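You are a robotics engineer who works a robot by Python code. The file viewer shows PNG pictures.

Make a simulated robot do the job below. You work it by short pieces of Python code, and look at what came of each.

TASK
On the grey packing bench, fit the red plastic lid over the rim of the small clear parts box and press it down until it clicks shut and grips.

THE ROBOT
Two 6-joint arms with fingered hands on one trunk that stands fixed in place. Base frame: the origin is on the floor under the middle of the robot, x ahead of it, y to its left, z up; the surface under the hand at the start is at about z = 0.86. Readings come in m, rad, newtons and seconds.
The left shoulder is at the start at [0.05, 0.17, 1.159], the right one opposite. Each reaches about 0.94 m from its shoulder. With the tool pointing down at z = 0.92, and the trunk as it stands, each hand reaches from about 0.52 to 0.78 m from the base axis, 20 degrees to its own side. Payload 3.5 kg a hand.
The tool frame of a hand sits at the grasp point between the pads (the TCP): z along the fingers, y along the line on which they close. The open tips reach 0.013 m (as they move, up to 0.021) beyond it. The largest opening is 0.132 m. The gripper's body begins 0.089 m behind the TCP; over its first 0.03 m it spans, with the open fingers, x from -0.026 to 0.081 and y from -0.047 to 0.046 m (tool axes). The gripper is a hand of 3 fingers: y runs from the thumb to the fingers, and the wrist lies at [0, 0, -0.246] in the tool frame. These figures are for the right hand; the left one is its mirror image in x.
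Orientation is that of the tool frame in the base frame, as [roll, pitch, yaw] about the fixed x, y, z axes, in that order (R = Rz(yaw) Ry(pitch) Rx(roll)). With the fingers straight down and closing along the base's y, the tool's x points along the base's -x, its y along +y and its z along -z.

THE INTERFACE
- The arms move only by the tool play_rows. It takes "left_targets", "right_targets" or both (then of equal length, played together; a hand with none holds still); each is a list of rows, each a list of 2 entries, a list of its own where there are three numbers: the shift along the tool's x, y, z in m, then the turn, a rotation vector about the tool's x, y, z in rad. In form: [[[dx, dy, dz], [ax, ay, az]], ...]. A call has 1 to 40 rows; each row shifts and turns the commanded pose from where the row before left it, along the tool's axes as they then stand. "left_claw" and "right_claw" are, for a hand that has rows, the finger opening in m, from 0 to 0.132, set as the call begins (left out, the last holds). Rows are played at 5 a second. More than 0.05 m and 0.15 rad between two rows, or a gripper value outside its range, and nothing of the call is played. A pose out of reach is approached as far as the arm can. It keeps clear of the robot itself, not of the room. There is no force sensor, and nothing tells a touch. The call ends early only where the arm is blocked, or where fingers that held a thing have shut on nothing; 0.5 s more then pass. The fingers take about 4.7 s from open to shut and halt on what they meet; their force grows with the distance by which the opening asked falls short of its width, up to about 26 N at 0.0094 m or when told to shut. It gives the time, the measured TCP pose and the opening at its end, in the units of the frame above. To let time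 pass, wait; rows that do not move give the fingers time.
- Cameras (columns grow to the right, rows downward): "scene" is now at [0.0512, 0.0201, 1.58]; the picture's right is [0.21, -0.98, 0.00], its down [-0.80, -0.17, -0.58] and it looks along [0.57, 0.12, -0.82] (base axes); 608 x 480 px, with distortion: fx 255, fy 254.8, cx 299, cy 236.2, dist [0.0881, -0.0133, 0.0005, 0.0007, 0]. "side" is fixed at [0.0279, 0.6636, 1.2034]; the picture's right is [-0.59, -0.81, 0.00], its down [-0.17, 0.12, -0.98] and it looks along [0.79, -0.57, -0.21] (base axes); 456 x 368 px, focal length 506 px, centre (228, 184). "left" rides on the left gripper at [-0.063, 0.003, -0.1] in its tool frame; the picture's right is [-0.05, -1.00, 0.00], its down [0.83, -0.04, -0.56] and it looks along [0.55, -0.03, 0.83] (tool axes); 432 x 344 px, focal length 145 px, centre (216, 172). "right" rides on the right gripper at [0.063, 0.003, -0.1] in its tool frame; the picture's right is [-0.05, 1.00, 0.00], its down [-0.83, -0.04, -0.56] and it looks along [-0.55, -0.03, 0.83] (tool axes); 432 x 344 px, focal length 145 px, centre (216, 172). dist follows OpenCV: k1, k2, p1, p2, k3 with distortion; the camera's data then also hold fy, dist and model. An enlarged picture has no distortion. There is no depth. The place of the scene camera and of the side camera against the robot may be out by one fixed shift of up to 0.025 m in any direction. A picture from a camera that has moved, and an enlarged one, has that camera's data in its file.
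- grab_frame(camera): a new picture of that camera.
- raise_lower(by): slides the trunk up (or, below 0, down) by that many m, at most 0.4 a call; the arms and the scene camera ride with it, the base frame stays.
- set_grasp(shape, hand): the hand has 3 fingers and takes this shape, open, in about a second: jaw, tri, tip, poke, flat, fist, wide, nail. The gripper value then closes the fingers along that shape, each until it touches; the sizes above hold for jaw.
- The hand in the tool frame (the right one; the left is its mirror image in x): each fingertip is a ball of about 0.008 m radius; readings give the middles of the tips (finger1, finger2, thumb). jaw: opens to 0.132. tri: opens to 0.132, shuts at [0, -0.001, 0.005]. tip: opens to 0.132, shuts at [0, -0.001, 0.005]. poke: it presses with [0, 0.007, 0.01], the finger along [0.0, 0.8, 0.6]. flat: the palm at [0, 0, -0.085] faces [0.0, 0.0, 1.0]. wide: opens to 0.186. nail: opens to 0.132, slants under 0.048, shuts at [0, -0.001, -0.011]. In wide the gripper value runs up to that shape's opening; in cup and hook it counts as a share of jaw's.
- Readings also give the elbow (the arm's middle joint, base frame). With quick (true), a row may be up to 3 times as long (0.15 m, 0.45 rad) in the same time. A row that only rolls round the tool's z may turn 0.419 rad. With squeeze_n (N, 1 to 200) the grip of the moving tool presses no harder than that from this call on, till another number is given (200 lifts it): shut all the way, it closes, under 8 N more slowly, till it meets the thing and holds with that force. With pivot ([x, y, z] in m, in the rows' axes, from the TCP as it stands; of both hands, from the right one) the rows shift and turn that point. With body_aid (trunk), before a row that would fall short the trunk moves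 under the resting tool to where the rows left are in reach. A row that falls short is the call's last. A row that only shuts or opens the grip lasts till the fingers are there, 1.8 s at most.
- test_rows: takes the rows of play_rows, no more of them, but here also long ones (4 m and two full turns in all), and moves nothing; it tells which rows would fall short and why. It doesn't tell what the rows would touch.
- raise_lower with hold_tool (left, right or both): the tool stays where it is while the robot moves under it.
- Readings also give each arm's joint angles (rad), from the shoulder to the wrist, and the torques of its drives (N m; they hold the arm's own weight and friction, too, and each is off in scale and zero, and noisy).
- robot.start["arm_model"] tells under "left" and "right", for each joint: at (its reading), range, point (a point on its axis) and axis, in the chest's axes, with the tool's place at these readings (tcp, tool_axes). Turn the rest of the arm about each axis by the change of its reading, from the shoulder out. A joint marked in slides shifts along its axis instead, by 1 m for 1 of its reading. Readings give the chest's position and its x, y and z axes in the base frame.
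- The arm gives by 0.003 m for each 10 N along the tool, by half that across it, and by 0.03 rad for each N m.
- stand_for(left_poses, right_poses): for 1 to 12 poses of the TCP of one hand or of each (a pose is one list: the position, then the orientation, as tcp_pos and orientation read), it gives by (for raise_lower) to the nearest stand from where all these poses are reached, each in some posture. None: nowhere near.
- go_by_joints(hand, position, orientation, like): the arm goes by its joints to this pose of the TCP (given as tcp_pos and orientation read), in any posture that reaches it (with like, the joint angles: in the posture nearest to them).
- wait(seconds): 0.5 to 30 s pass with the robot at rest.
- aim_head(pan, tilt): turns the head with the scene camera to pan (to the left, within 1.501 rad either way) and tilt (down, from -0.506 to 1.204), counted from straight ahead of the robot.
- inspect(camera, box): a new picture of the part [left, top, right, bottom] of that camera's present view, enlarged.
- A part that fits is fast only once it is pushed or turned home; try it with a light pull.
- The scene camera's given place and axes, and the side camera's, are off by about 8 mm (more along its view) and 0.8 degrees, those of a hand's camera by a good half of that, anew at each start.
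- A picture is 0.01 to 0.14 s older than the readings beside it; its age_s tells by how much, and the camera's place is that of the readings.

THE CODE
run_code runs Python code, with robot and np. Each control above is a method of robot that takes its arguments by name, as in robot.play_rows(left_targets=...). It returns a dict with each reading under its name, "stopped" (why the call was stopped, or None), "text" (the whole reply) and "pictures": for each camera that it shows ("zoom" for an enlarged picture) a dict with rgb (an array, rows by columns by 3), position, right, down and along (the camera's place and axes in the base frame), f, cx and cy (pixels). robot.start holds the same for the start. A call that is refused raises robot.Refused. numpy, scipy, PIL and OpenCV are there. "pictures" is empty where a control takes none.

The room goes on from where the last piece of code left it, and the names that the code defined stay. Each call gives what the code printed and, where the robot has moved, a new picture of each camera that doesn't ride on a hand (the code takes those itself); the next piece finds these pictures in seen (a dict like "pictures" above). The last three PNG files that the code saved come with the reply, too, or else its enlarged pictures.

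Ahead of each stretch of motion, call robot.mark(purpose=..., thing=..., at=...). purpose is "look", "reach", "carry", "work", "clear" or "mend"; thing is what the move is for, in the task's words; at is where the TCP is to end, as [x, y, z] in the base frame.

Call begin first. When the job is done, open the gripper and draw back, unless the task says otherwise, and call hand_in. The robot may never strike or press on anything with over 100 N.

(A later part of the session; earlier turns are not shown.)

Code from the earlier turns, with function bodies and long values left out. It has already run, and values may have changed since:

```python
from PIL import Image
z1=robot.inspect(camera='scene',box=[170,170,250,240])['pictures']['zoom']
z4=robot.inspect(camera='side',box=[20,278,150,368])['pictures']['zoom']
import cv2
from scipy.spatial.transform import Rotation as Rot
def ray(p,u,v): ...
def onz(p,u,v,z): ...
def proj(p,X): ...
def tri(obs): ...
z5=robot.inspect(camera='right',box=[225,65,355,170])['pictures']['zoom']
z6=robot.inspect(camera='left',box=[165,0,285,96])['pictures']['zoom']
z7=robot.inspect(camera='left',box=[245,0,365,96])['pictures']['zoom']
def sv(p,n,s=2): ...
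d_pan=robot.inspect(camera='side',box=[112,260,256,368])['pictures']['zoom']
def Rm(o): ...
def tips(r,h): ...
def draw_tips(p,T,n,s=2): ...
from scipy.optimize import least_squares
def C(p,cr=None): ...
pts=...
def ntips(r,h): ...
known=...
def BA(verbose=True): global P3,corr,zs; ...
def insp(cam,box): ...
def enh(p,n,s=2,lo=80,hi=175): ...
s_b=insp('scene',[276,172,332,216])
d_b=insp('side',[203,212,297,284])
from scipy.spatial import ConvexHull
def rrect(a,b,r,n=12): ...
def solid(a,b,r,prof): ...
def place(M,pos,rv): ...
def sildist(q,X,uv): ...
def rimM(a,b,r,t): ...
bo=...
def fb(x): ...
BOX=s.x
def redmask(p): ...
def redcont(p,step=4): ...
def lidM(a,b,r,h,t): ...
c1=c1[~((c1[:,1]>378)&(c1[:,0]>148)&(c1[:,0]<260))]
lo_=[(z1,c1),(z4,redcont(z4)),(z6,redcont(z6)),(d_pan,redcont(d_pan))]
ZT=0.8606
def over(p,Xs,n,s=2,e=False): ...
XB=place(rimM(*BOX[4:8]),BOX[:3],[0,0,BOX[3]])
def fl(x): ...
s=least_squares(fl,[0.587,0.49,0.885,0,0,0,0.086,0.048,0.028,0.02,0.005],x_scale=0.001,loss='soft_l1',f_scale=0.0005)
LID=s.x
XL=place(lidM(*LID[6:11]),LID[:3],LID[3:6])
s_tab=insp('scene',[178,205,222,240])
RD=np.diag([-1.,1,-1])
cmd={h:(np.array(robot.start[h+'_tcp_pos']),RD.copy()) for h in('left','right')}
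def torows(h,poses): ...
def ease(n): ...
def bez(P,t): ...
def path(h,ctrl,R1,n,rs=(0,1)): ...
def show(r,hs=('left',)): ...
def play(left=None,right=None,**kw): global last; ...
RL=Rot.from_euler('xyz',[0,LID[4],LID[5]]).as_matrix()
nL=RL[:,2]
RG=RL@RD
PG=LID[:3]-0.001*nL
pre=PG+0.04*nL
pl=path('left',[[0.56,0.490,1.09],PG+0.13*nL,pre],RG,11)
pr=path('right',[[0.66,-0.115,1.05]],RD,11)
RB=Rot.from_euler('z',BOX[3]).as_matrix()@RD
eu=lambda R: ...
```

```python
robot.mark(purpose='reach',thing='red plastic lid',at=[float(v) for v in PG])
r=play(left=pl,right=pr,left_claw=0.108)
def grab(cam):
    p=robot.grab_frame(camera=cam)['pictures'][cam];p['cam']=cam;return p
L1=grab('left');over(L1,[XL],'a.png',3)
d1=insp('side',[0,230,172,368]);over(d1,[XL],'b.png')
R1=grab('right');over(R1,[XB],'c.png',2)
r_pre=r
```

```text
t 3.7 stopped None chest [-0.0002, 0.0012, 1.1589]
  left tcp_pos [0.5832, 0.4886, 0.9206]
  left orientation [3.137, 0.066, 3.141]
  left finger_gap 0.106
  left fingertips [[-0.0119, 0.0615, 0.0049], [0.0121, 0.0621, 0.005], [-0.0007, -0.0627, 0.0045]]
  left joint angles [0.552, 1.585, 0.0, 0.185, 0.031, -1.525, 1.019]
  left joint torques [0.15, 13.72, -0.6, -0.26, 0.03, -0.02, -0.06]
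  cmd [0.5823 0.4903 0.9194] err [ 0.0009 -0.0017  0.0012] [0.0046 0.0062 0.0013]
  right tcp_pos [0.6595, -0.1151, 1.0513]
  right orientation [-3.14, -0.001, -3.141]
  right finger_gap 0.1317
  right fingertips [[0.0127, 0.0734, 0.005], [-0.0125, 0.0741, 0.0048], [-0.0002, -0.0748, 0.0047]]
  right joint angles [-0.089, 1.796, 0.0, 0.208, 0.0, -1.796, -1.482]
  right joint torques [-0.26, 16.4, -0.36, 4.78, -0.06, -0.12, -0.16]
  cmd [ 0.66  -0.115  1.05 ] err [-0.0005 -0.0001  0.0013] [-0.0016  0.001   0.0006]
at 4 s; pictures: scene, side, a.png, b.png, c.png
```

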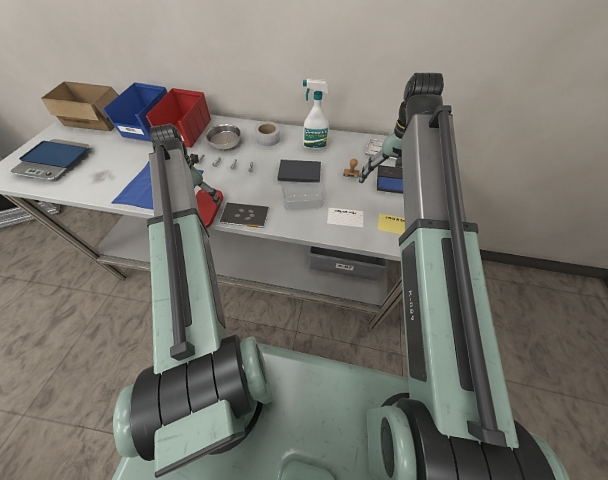

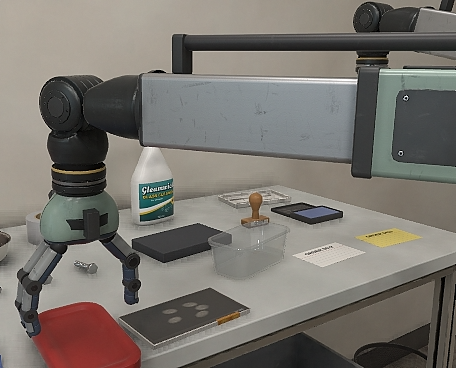

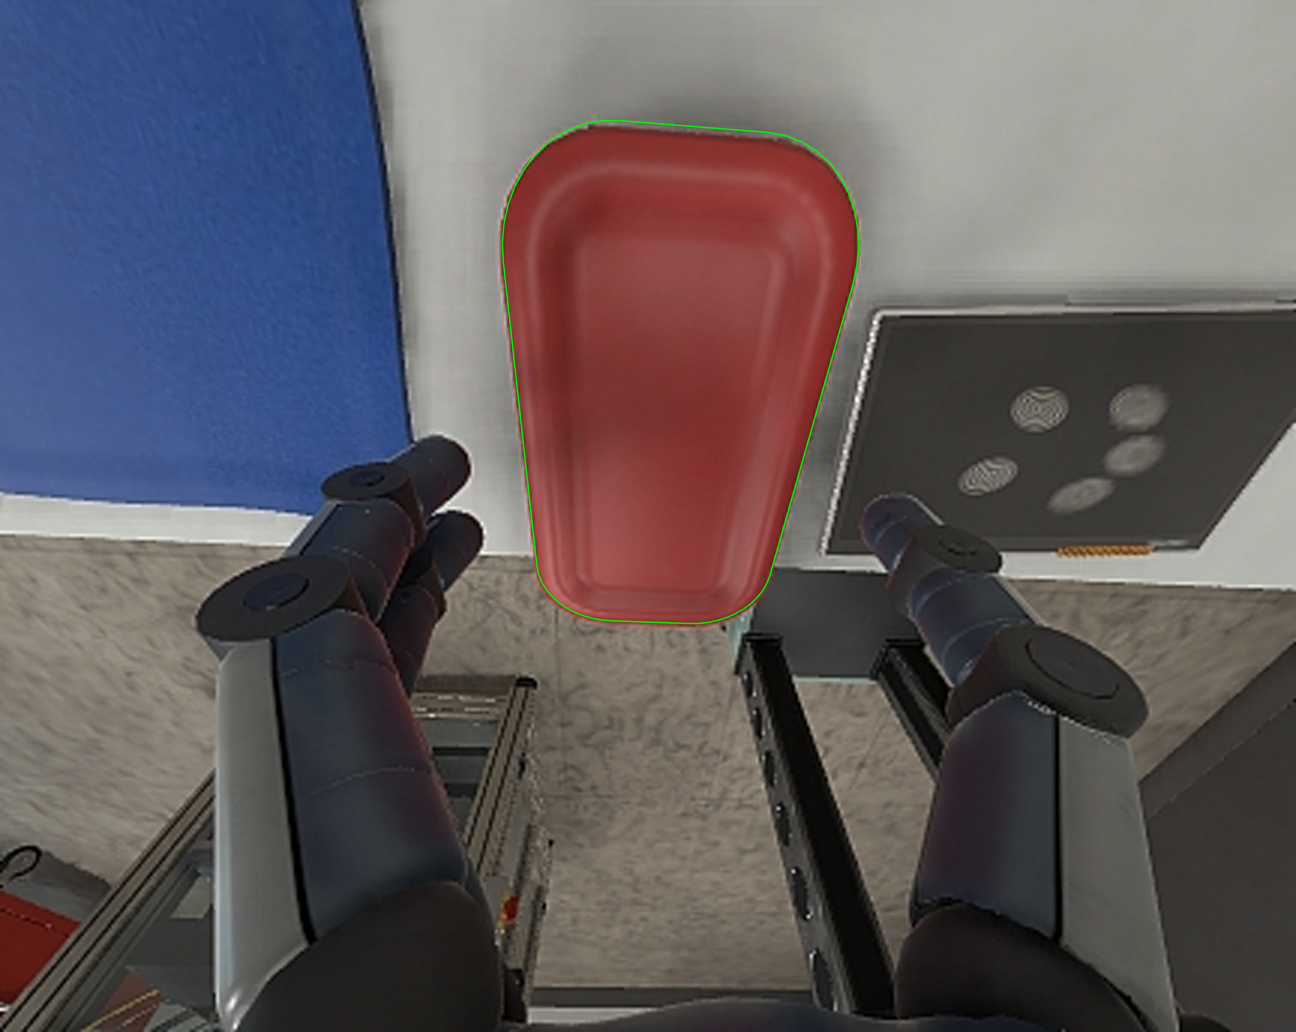

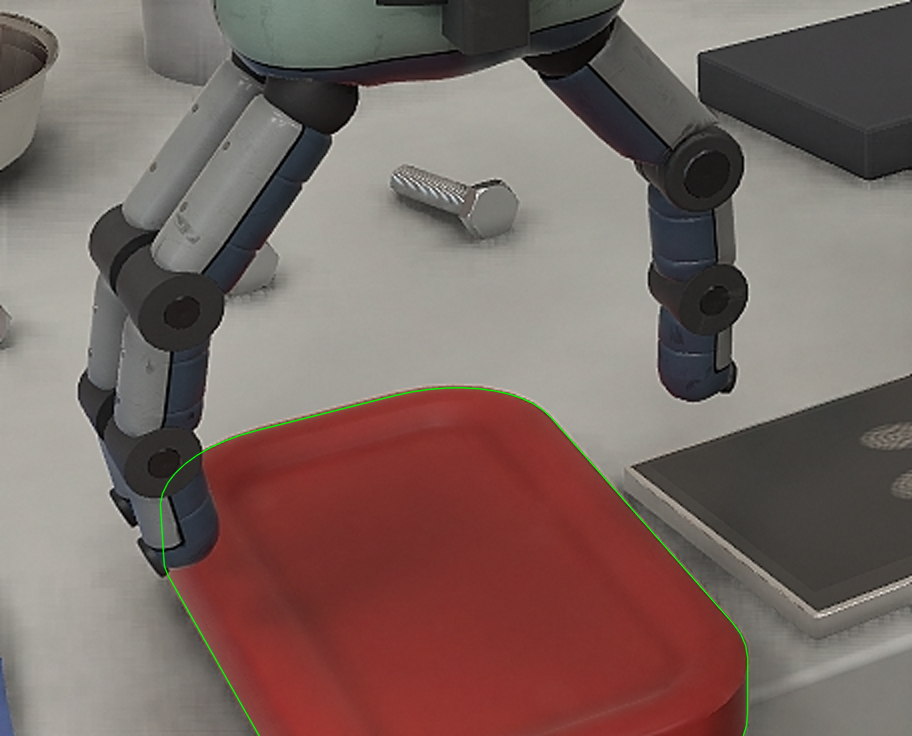

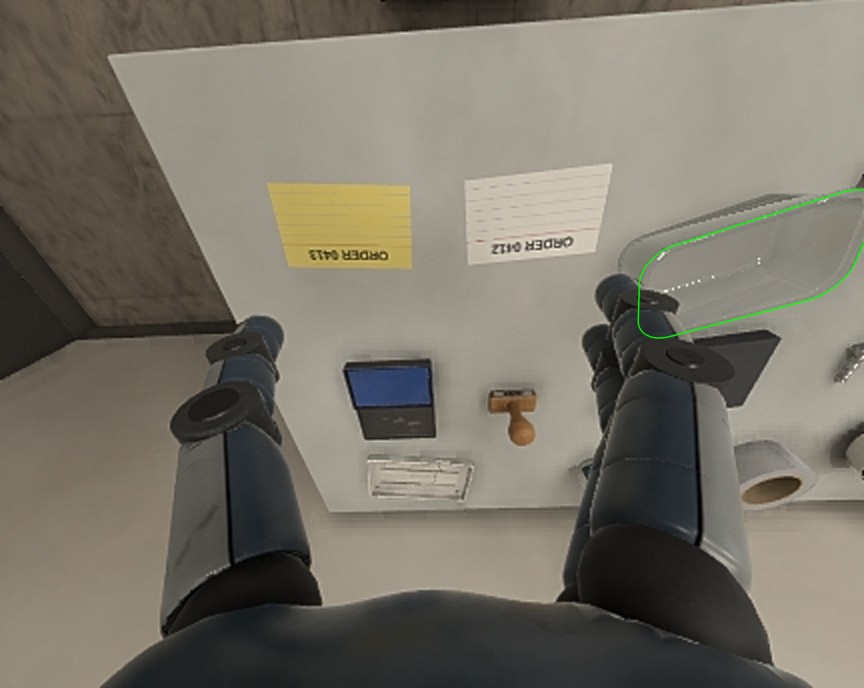

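```python
l1_pan=insp('left',[268,80,432,210]);sv(l1_pan,'a.png')
l1_a=insp('left',[160,30,296,138]);l1_b=insp('left',[160,120,280,216])
over(l1_a,[XL],'b.png');over(l1_b,[XL],'c.png')
for n in ['pFL','pNL','pNR','f1','f2','f3','f4','f5']: print(n,proj(C(l1_pan),P3[n])*2)
print(proj(C(d1),tips(r_pre,'left'))*2)
```

```text
pFL [[136.4645 126.0513]]
pNL [[ 40.3186 546.9849]]
pNR [[693.4663 536.9287]]
f1 [[413.5403 287.9599]]
f2 [[586.2607 285.6518]]
f3 [[579.4388 370.6379]]
f4 [[485.4454 439.8897]]
f5 [[322.6524 406.82  ]]
[[152.8239 477.129 ]
 [180.1288 528.3373]
 [692.4457 360.7639]]
at 4 s; pictures: a.png, b.png, c.png
```

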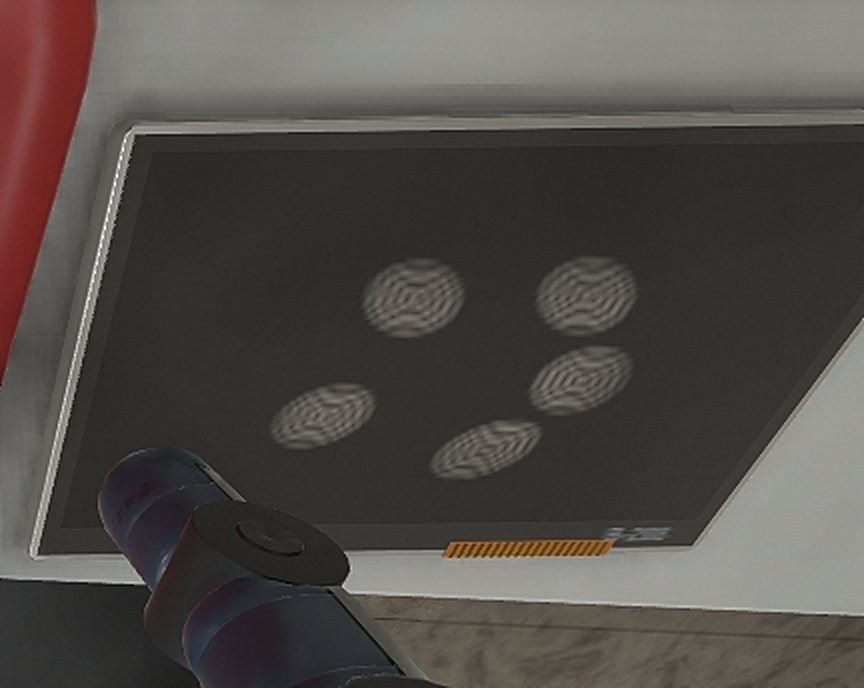

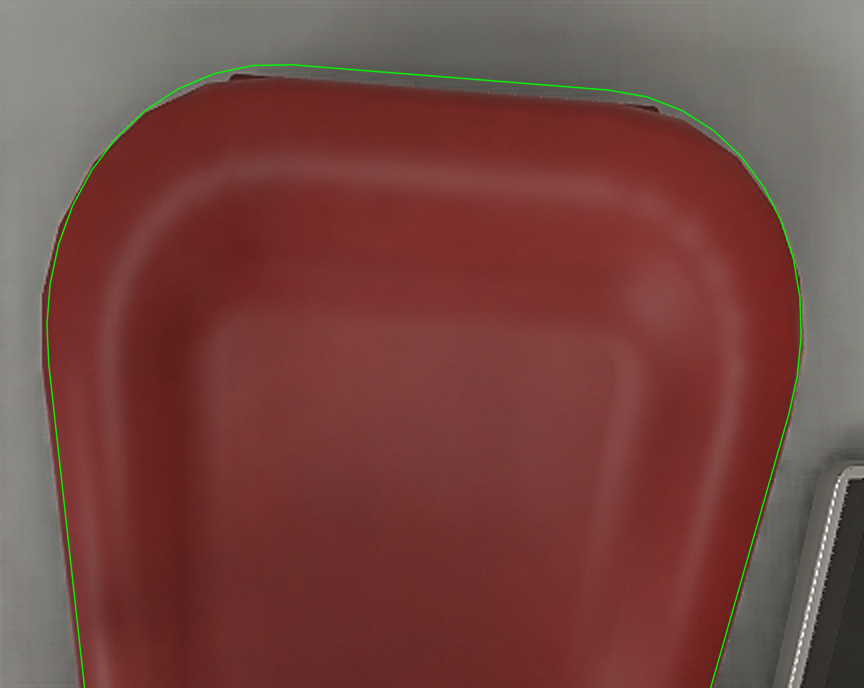

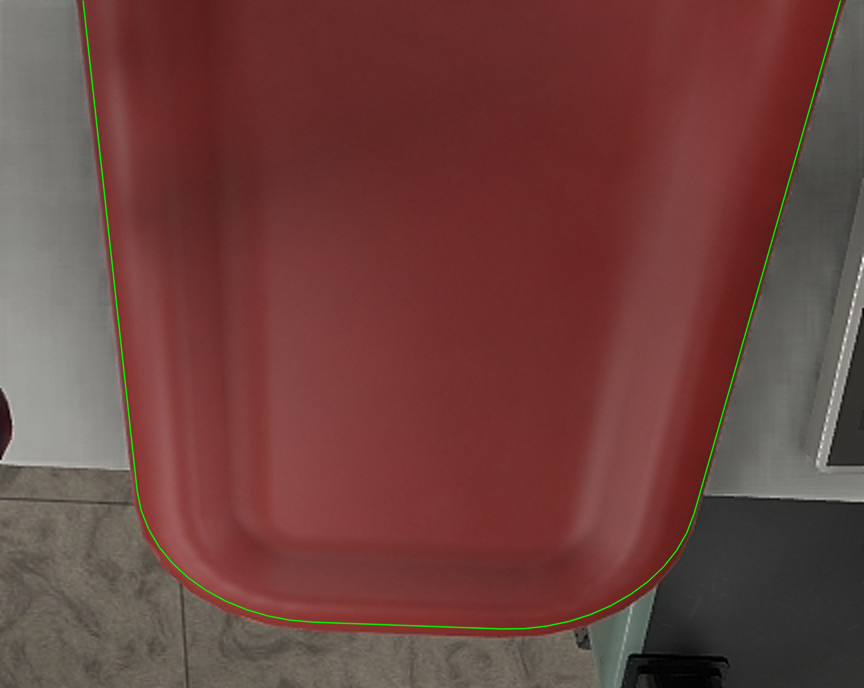

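```python
for n,uv in {'pFL':(135,135),'pNL':(39,554),'pNR':(692,545),'f1':(414,298),'f2':(587,296),'f3':(581,380),'f4':(486,449),'f5':(323,416)}.items(): pts[n][1].append((l1_pan,*uv))
T1=tips(r_pre,'left')
known+= [(d1,692,367,T1[2]),(d1,178,529,T1[1])]
BA()
s=least_squares(fb,BOX,x_scale=0.001);BOX=s.x
print('box',BOX,np.degrees(BOX[3]),np.std(s.fun),np.abs(s.fun).max())
cb=redcont(l1_b);ca=redcont(l1_a)
lo_+= [(l1_a,ca),(l1_b,cb)]
s=least_squares(fl,LID,x_scale=0.001,loss='soft_l1',f_scale=0.0005);LID=s.x
print('lid',LID,np.degrees(LID[3:6]),np.std(s.fun),np.abs(s.fun).max())
XL=place(lidM(*LID[6:11]),LID[:3],LID[3:6]);XB=place(rimM(*BOX[4:8]),BOX[:3],[0,0,BOX[3]])
for n in ['pFL','pNL','pNR','f1']: print(n,proj(C(l1_pan),P3[n])*2)
```

```text
{'scene': array([-0.0081,  0.0075, -0.0069, -0.0017,  0.0019,  0.006 ]), 'side': array([-0.0032,  0.0075, -0.0164, -0.0023, -0.0077, -0.0065]), 'left': array([-0.0101, -0.0048,  0.001 , -0.0026,  0.0108, -0.0024]), 'right': array([-0.0004,  0.001 , -0.0017,  0.003 , -0.0005,  0.0001])} [0.8615 0.8684 0.8815] [0.0078 0.0089] rms 0.5146806615153409 2.024214782059772
[0.0005 0.0004 0.0008 0.0002 0.0002 0.0004 0.0004 0.0004 0.0004 0.0004
 0.0004]
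pFL [0.6305 0.4234 0.8682]
pFR [0.6421 0.2643 0.8679]
pNL [0.5377 0.4165 0.8682]
pNR [0.5489 0.2576 0.8681]
f1 [0.6045 0.3577 0.8687]
f2 [0.6069 0.3227 0.8686]
f3 [0.5892 0.3127 0.8686]
f4 [0.572  0.3239 0.8687]
f5 [0.5779 0.3644 0.8687]
wFL [0.6882 0.0463 0.8616]
wFR [ 0.6951 -0.0801  0.8615]
wNL [0.6125 0.042  0.8615]
wNR [ 0.6194 -0.0842  0.8615]
yFL [ 0.6963 -0.1385  0.8614]
yFR [ 0.687  -0.2646  0.8615]
yNL [ 0.6203 -0.1328  0.8615]
yNR [ 0.6115 -0.259   0.8615]
sFL [0.8957 0.2811 0.8815]
sFR [0.9164 0.1136 0.8814]
sNL [0.7888 0.2678 0.8814]
sNR [0.8093 0.1002 0.8815]
box [ 0.6943  0.1438  0.922  -1.2744  0.0813  0.0453  0.0263  0.0036] -73.02014147984258 0.00039459693845945494 0.001201798317546622
lid [ 0.5839  0.4902  0.881   0.01   -0.0696  0.0014  0.0838  0.0477  0.029
  0.016  -0.0006] [ 0.5713 -3.9849  0.0786] 0.0002395222847701155 0.0010116109680099541
pFL [[136.4524 136.2282]]
pNL [[ 39.8207 553.9869]]
pNR [[692.2432 543.7573]]
f1 [[413.8304 297.2679]]
at 4 s; pictures: none, as the robot has not moved
```

```python
PG=np.array([0.5835,0.4922,0.8798])
robot.mark(purpose='reach',thing='red plastic lid',at=[0.584,0.491,0.880])
r=play(left=path('left',[PG],RG,5))
print(tips(r,'left'))
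if r['stopped'] is None and abs(r['left_tcp_pos'][2]-0.8805)<0.002:
    r=play(left=[cmd['left']],left_claw=0.08)
    print(tips(r,'left'))
d2=insp('side',[0,230,172,368]);over(d2,[XL],'b.png')
L2=grab('left');over(L2,[XL],'a.png',3)
r_grip=r
```

```text
t 5.2 stopped None chest [-0.0002, 0.0012, 1.1589]
  left tcp_pos [0.5841, 0.4904, 0.881]
  left orientation [3.137, 0.066, 3.141]
  left finger_gap 0.106
  left fingertips [[-0.0119, 0.0615, 0.0049], [0.0121, 0.0621, 0.005], [-0.0007, -0.0627, 0.0045]]
  left joint angles [0.553, 1.52, 0.0, 0.188, 0.033, -1.461, 1.014]
  left joint torques [0.15, 12.99, -1.04, -1.36, 0.01, 0.12, -0.01]
  cmd [0.5835 0.4922 0.8798] err [ 0.0006 -0.0018  0.0012] [0.0046 0.0062 0.0013]
[[0.5963 0.5519 0.8772]
 [0.5724 0.5525 0.8755]
 [0.5851 0.4277 0.8763]]
t 6.5 stopped None chest [-0.0002, 0.0012, 1.1589]
  left tcp_pos [0.584, 0.4902, 0.8809]
  left orientation [3.137, 0.066, 3.141]
  left finger_gap 0.0884
  left fingertips [[-0.0114, 0.0523, 0.0053], [0.0118, 0.0521, 0.0049], [-0.0001, -0.0559, 0.0038]]
  left joint angles [0.553, 1.52, 0.0, 0.188, 0.033, -1.461, 1.014]
  left joint torques [0.54, 13.31, -0.93, -1.94, -0.05, 0.01, 0.03]
  cmd [0.5835 0.4922 0.8798] err [ 0.0005 -0.002   0.0011] [0.0046 0.0062 0.0013]
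[[0.5957 0.5425 0.8766]
 [0.5726 0.5423 0.8755]
 [0.5843 0.4343 0.8769]]
at 6 s; pictures: scene, side, b.png, a.png
```

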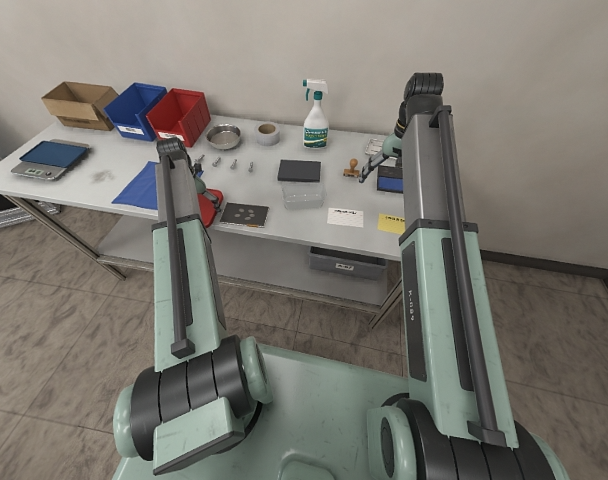

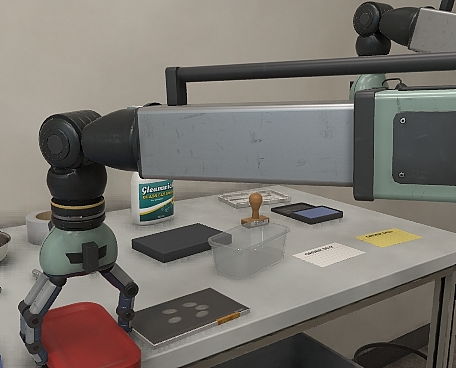

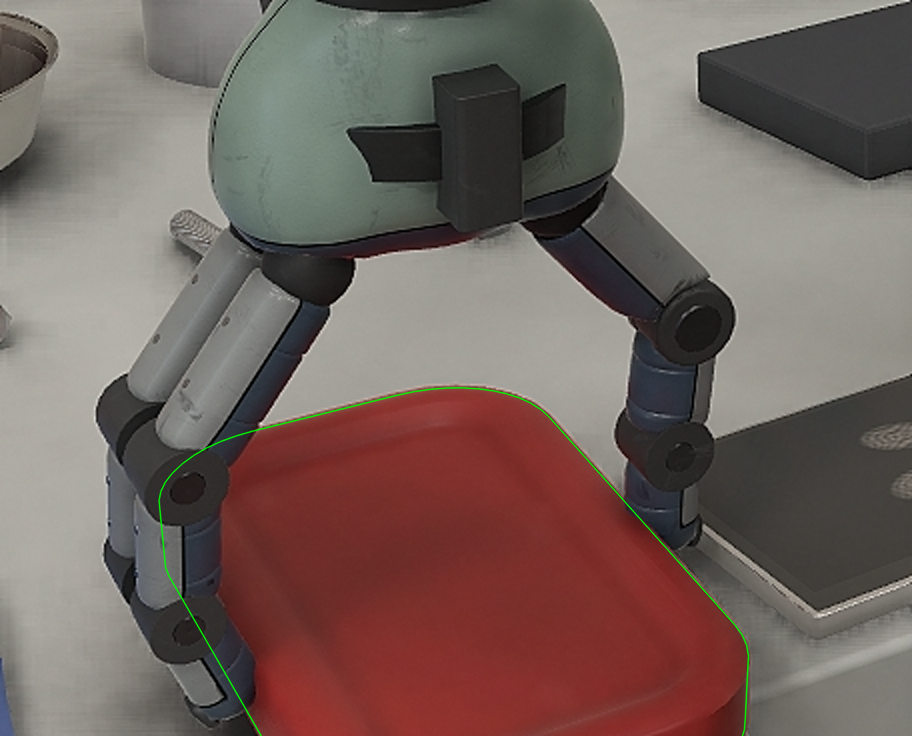

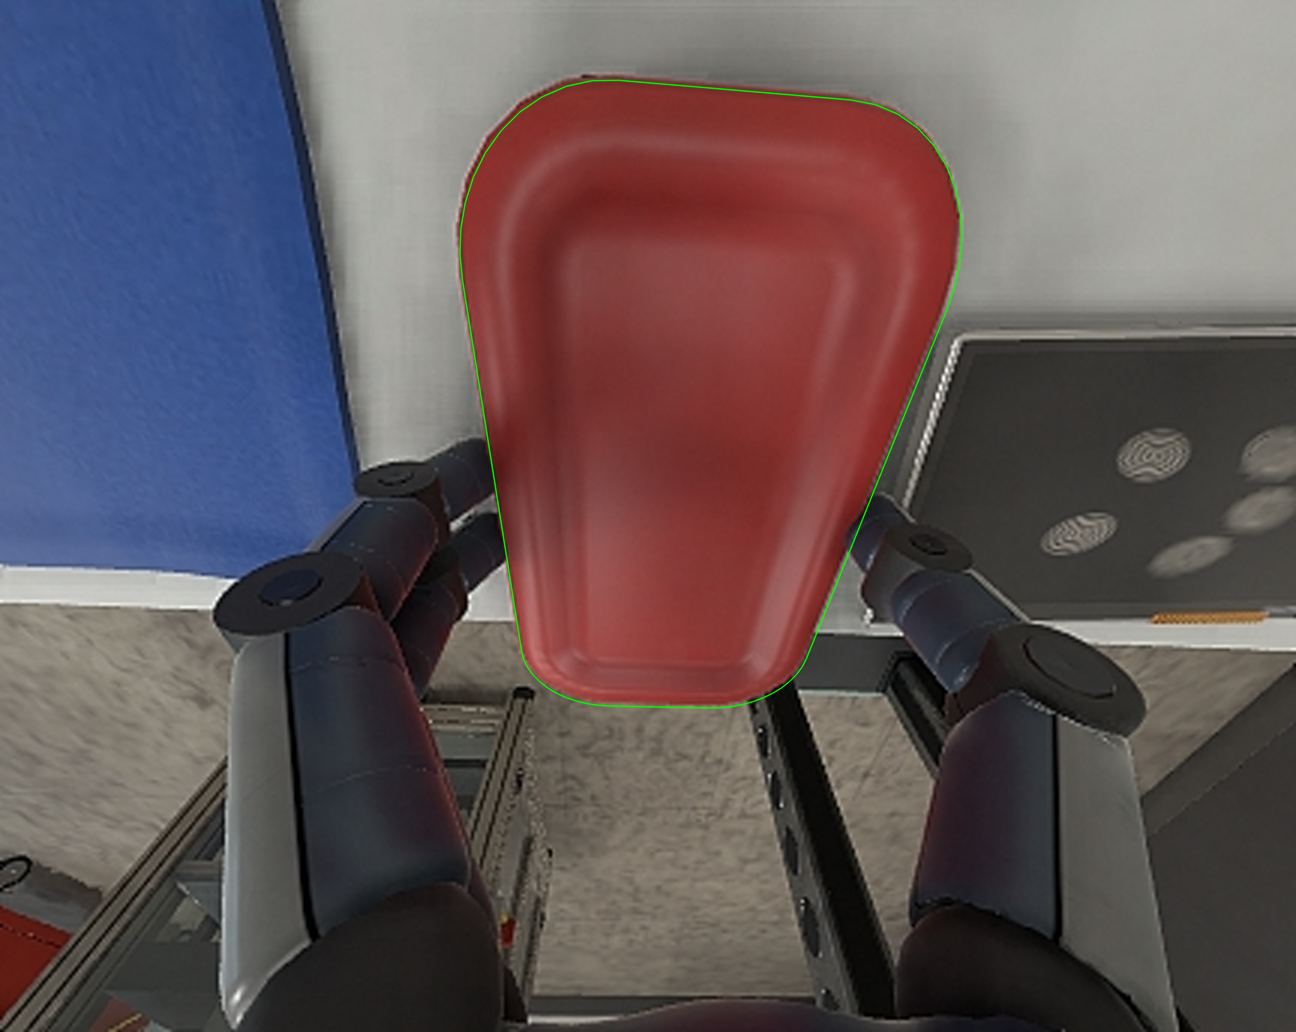

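```python
RB=Rot.from_euler('z',BOX[3]).as_matrix()@RD
HOV=np.array([0.6943,0.1445,0.960])
pl=path('left',[[0.580,0.492,1.03],[0.6943,0.1445,1.05],HOV],RB,20,rs=(0.15,0.9))
rows=torows('left',pl);print(max(np.linalg.norm(a) for a,b in rows),max(np.linalg.norm(b) for a,b in rows))
t=robot.test_rows(left_targets=rows)['text'];print(t)
if t.startswith('every row'):
    robot.mark(purpose='carry',thing='red plastic lid',at=[0.694,0.144,0.928])
    r=play(left=pl);r_hov=r
    L3=grab('left');d3=insp('side',[190,180,310,290]);s3=insp('scene',[266,155,342,215])
    sv(L3,'a.png',3);over(d3,[XB],'b.png');over(s3,[XB],'c.png')
```

```text
0.03354865876405045 0.12727752665617997
every row is in reach
left fingertips at the last pose, as now bent (base frame): [[0.748, 0.147, 0.956], [0.741, 0.17, 0.956], [0.641, 0.127, 0.957]]
t 10.9 stopped None chest [0.0001, -0.0011, 1.1573]
  left tcp_pos [0.6952, 0.1427, 0.9616]
  left orientation [-3.141, 0.002, 1.872]
  left finger_gap 0.0879
  left fingertips [[-0.0114, 0.0523, 0.0053], [0.0118, 0.0521, 0.0049], [-0.0001, -0.0559, 0.0038]]
  left joint angles [-0.042, 1.648, 0.0, 0.227, 0.002, -1.646, 0.34]
  left joint torques [0.71, 13.59, -0.98, 1.21, 0.1, 0.0, -0.03]
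  cmd [0.6943 0.1445 0.96  ] err [ 0.0009 -0.0018  0.0016] [-0.0021 -0.      0.0048]
at 11 s; pictures: scene, side, a.png, b.png, c.png
```

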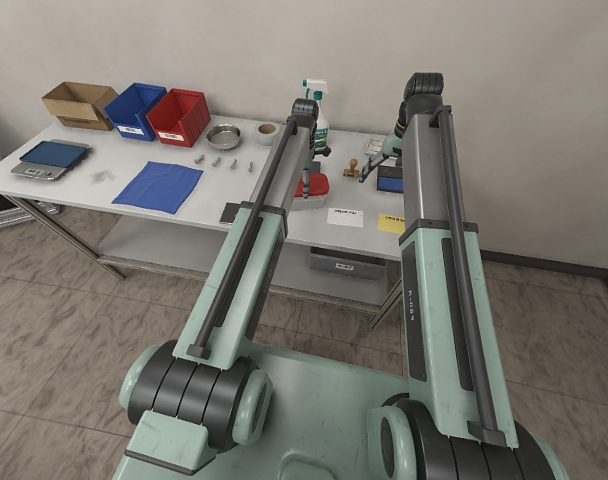

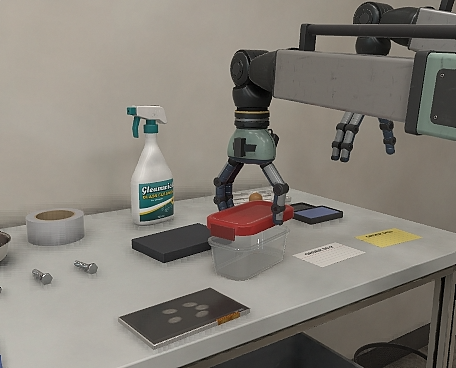

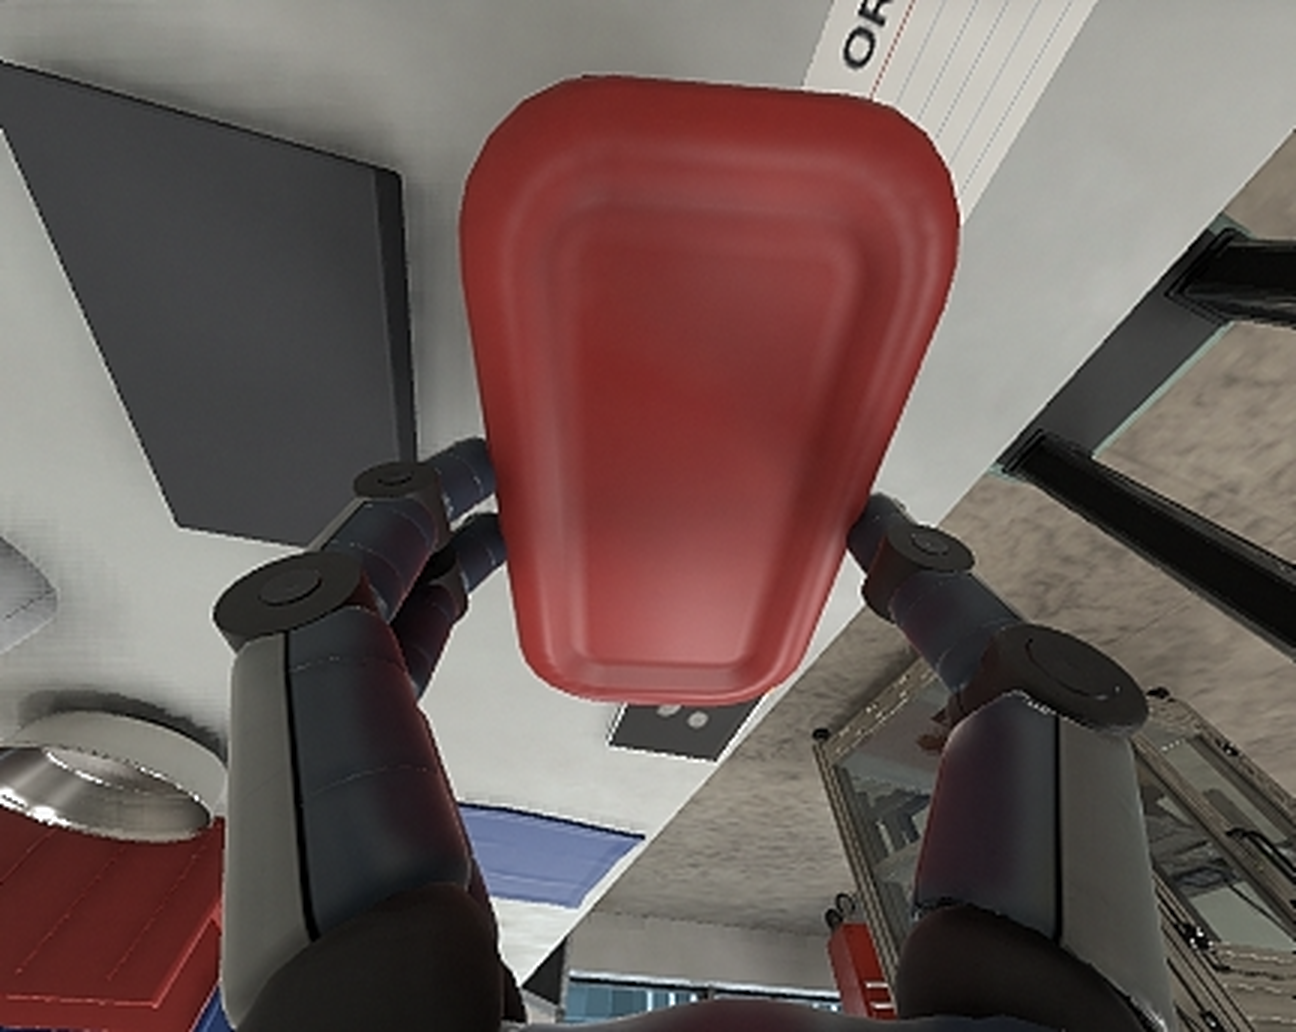

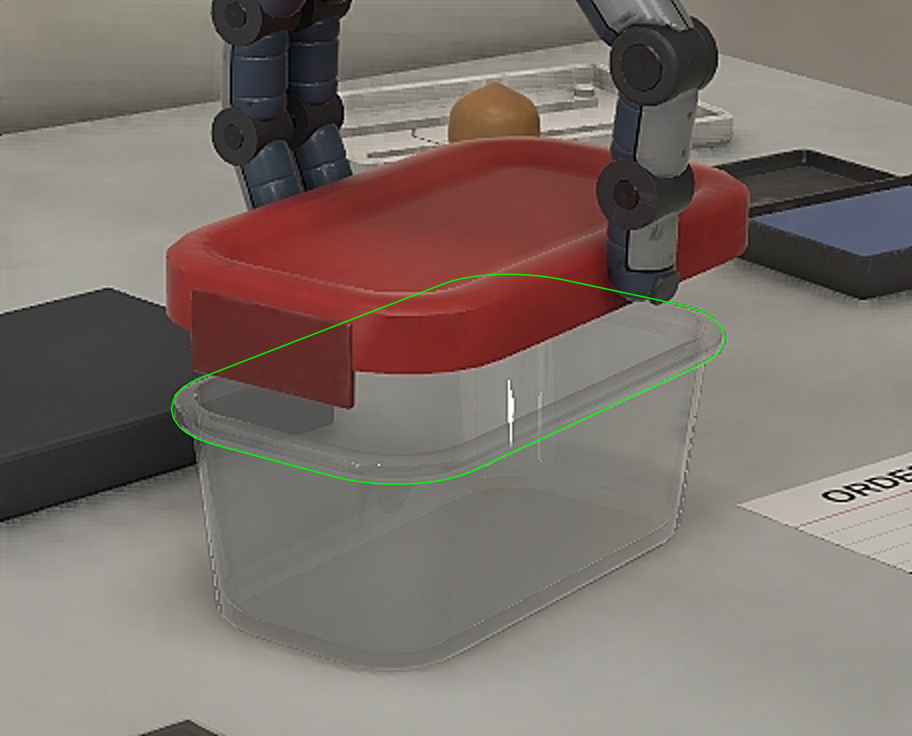

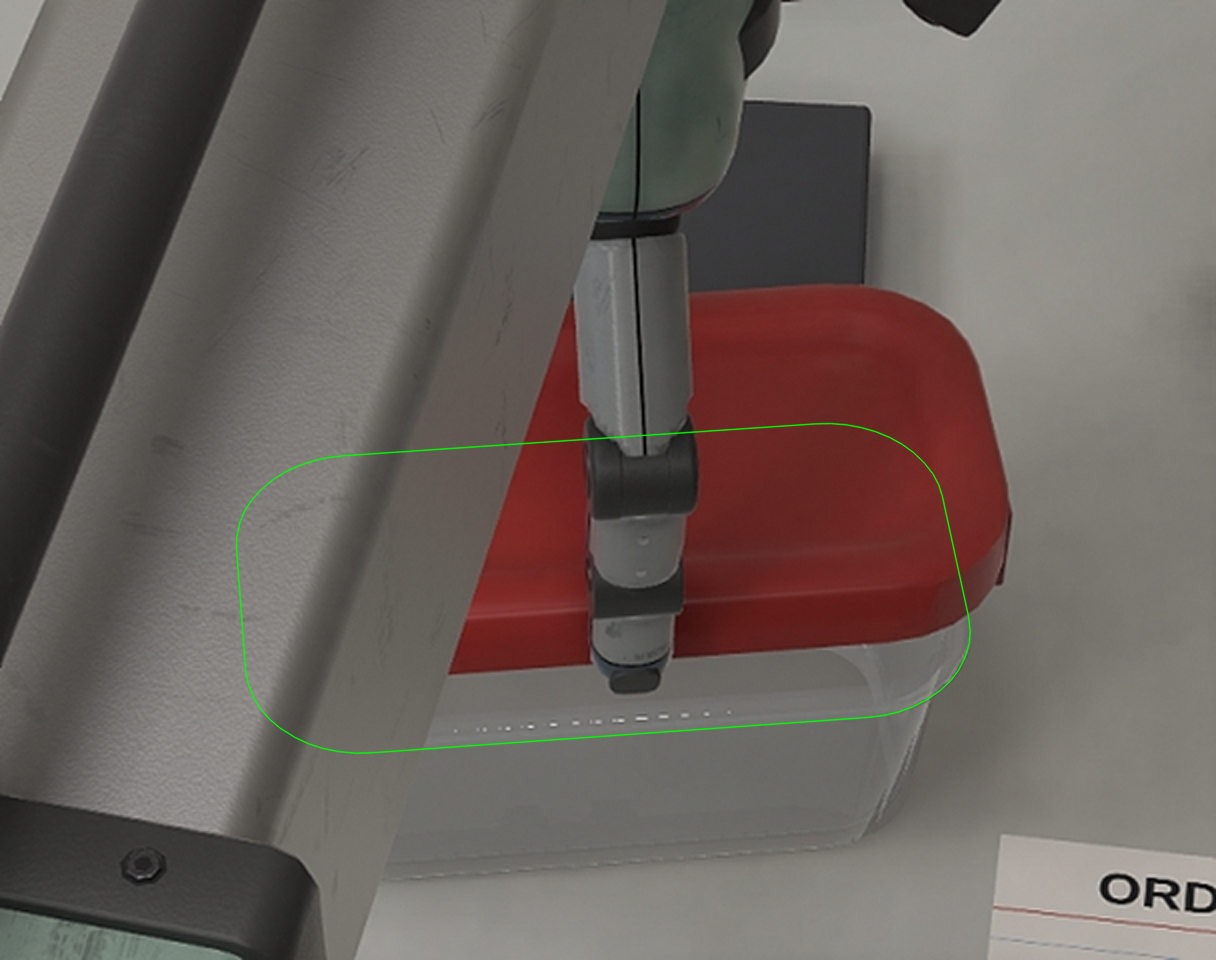

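```python
print(s3['position'],s3['along'],proj(C(s3),[P3['wFL'],P3['sFR']])*2)
r3=insp('right',[300,70,432,190])
def toT(pos,R): T=np.eye(4);T[:3,:3]=R;T[:3,3]=pos;return T
def TCP(r,h='left'): return toT(r[h+'_tcp_pos'],Rm(r[h+'_orientation']))
Tl=TCP(r_hov)@np.linalg.inv(TCP(r_grip))@toT(LID[:3],Rm(LID[3:6]))
x0=np.r_[Tl[:3,3],Rot.from_matrix(Tl[:3,:3]).as_euler('xyz')];print('kin',x0,np.degrees(x0[3:]))
SH=LID[6:11].copy();SH[4]=0.0002
def allcont(p,step=3):
    m=redmask(p);cs,_=cv2.findContours(m,cv2.RETR_EXTERNAL,cv2.CHAIN_APPROX_NONE)
    c=np.vstack([c[:,0,:] for c in cs if cv2.contourArea(c)>150]).astype(float);H,W=m.shape
    c=c[(c[:,0]>2)&(c[:,0]<W-3)&(c[:,1]>2)&(c[:,1]<H-3)]
    return c[::step]+0.5
def fitlid(views,x0,shape=False,gates=(0.003,0.0015,0.001)):
    x=np.r_[x0,SH[:4]] if shape else np.array(x0)
    mod=lambda x: place(lidM(*(np.r_[x[6:10],SH[4]] if shape else SH)),x[:3],x[3:6])
    cs=[(C(p),allcont(p)) for p in views]
    for g in gates:
        ob=[(q,c[np.abs(sildist(q,mod(x),c))<g]) for q,c in cs]
        s=least_squares(lambda x:np.concatenate([sildist(q,mod(x),c) for q,c in ob if len(c)]),x,x_scale=0.001,loss='cauchy',f_scale=0.0004);x=s.x
    print('fit',x,np.degrees(x[3:6]),'sd',round(np.std(s.fun),5),[len(c) for q,c in ob]);return x
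xa=fitlid([d3,s3],x0);xb=fitlid([d3,s3,r3],x0);xc=fitlid([d3,s3,r3,L3],x0);xd=fitlid([d3,s3,r3],x0,True)
X=place(lidM(*SH),xb[:3],xb[3:6])
over(d3,[XB,X],'a.png');over(s3,[XB,X],'b.png');over(r3,[XB,X],'c.png',3)
print(BOX)
```

```text
[0.0516 0.0192 1.58  ] [ 0.5654  0.1192 -0.8162] [[1000.8174  835.3567]
 [ 870.7494  108.0588]]
kin [ 0.6952  0.1428  0.9618  0.0049 -0.0055 -1.2676] [  0.2814  -0.3174 -72.6289]
fit [ 0.6929  0.142   0.9607 -0.0014 -0.0004 -1.274 ] [ -0.0813  -0.0208 -72.9953] sd 0.00031 [166, 164]
fit [ 0.6936  0.142   0.9606  0.0006  0.0003 -1.2751] [  0.0321   0.0173 -73.0566] sd 0.00043 [161, 164, 124]
fit [ 0.6946  0.1411  0.9601  0.0024  0.0008 -1.2786] [  0.138    0.0438 -73.2565] sd 0.00044 [163, 142, 117, 141]
fit [ 0.6942  0.1421  0.9606 -0.0088 -0.0011 -1.2784  0.0837  0.048   0.031
  0.0166] [ -0.5018  -0.0644 -73.2455] sd 0.0004 [156, 161, 132]
[ 0.6943  0.1438  0.922  -1.2744  0.0813  0.0453  0.0263  0.0036]
at 11 s; pictures: a.png, b.png, c.png
```

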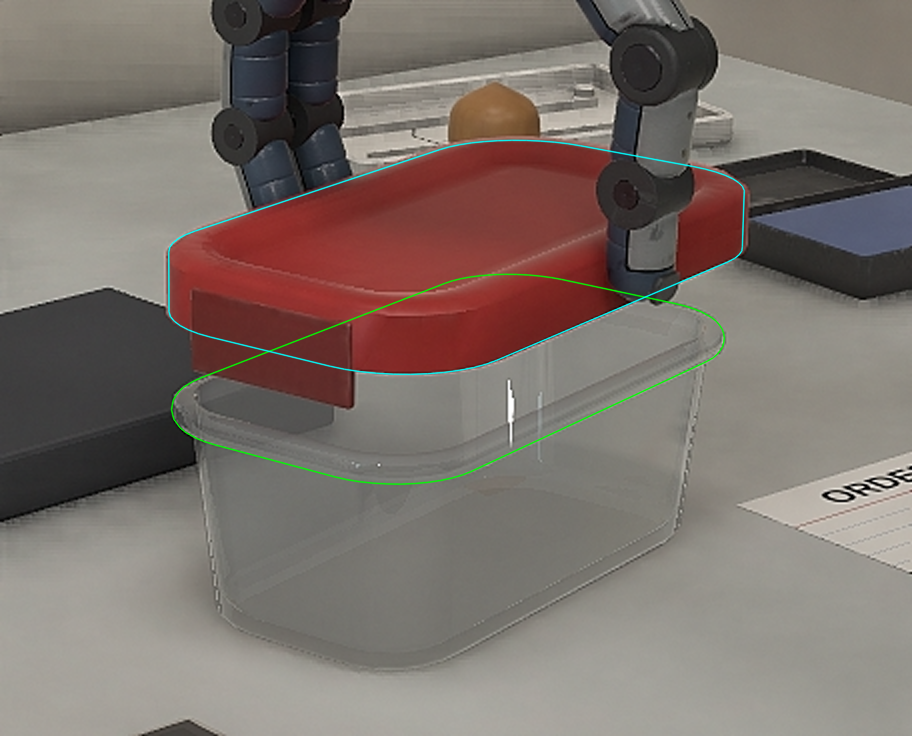

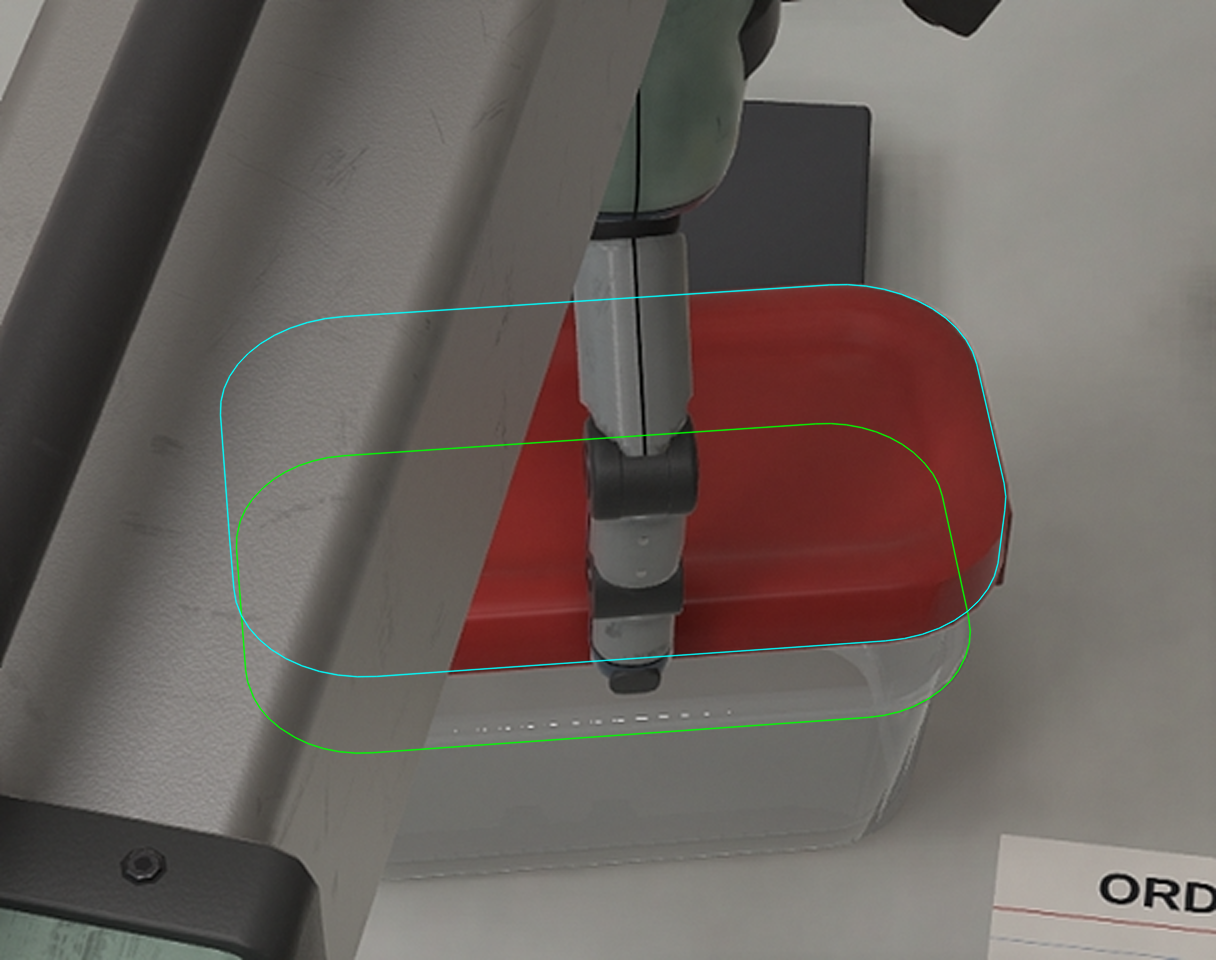

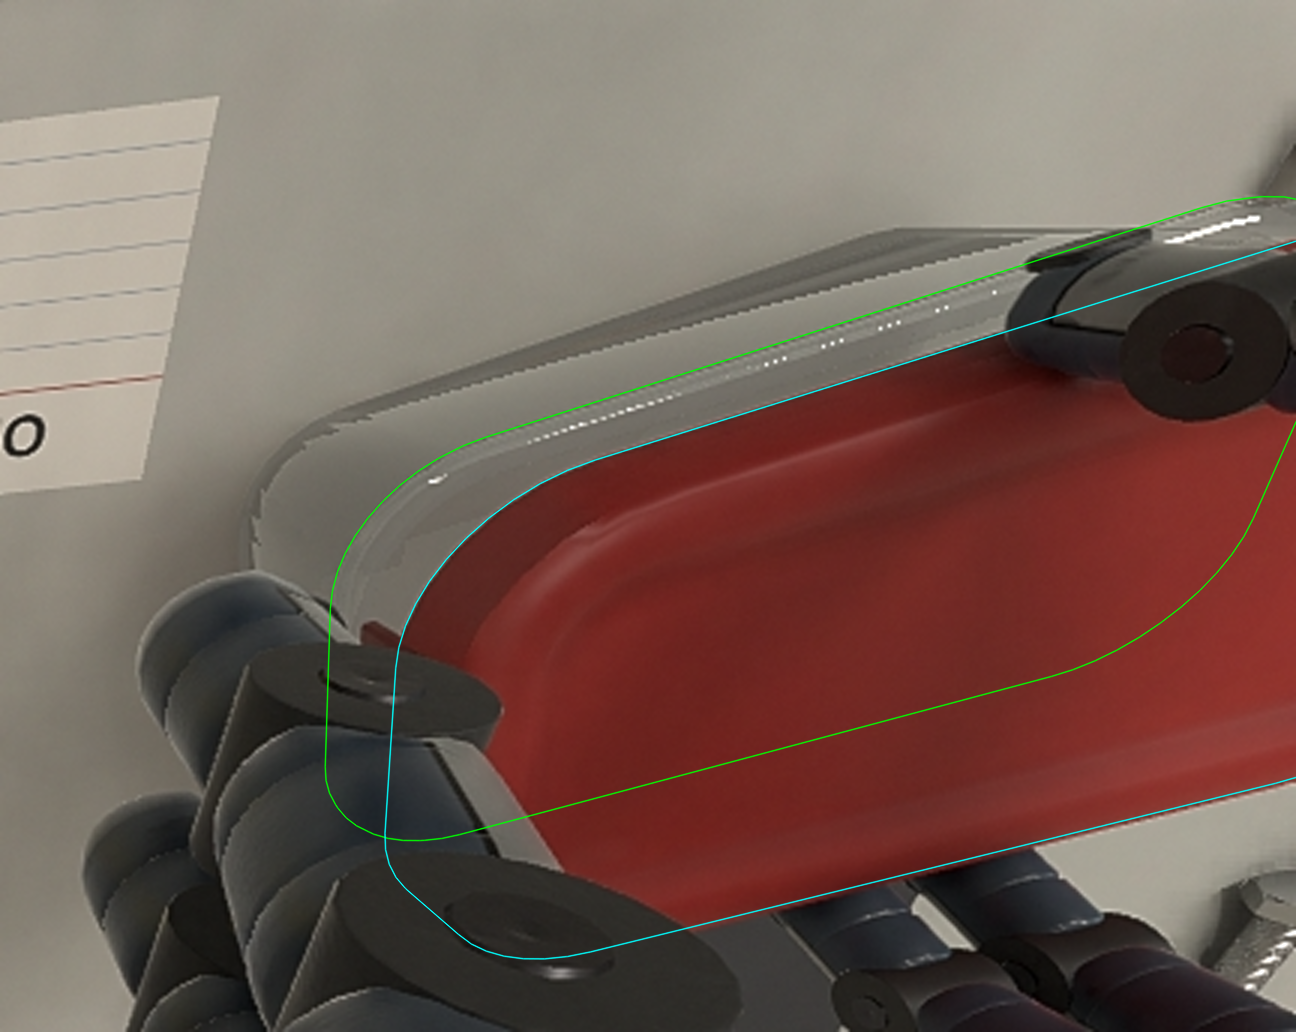

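```python
robot.mark(purpose='carry',thing='red plastic lid',at=[0.696,0.1445,0.928])
r=play(left=path('left',[cmd['left'][0]+[0.0007,0.0018,-0.0105]],RB,3))
def look(x0,names=('a.png','b.png','c.png')):
    global vd,vs,vr
    vd=insp('side',[195,195,305,285]);vs=insp('scene',[276,165,342,217]);vr=insp('right',[300,70,432,190])
    xa=fitlid([vd,vs],x0);xb=fitlid([vd,vs,vr],x0)
    X=place(lidM(*SH),xb[:3],xb[3:6])
    for p,n in zip((vd,vs,vr),names): over(p,[XB,X],n)
    print('lid-box',xa[:3]-BOX[:3],xb[:3]-BOX[:3]);return xb
x1=look(xb+np.r_[np.array(r['left_tcp_pos'])-r_hov['left_tcp_pos'],0,0,0]);r_1=r
```

```text
t 12.0 stopped None chest [0.0001, -0.001, 1.1573]
  left tcp_pos [0.6959, 0.1461, 0.9495]
  left orientation [-3.141, 0.002, 1.872]
  left finger_gap 0.0879
  left fingertips [[-0.0114, 0.0523, 0.0053], [0.0118, 0.0521, 0.0049], [-0.0001, -0.0559, 0.0038]]
  left joint angles [-0.037, 1.63, 0.0, 0.227, 0.002, -1.63, 0.337]
  left joint torques [0.82, 13.76, -0.51, 0.7, 0.01, 0.08, -0.04]
  cmd [0.695  0.1463 0.9495] err [ 0.0009 -0.0002  0.    ] [-0.0021 -0.      0.0048]
fit [ 0.6931  0.1445  0.9502  0.0013 -0.0005 -1.2731] [  0.0759  -0.03   -72.9406] sd 0.0003 [205, 187]
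fit [ 0.6938  0.1446  0.9499  0.0035 -0.0001 -1.276 ] [  0.2015  -0.0041 -73.1071] sd 0.00042 [202, 189, 125]
lid-box [-0.0012  0.0007  0.0281] [-0.0005  0.0008  0.0279]
at 12 s; pictures: scene, side, a.png, b.png, c.png
```

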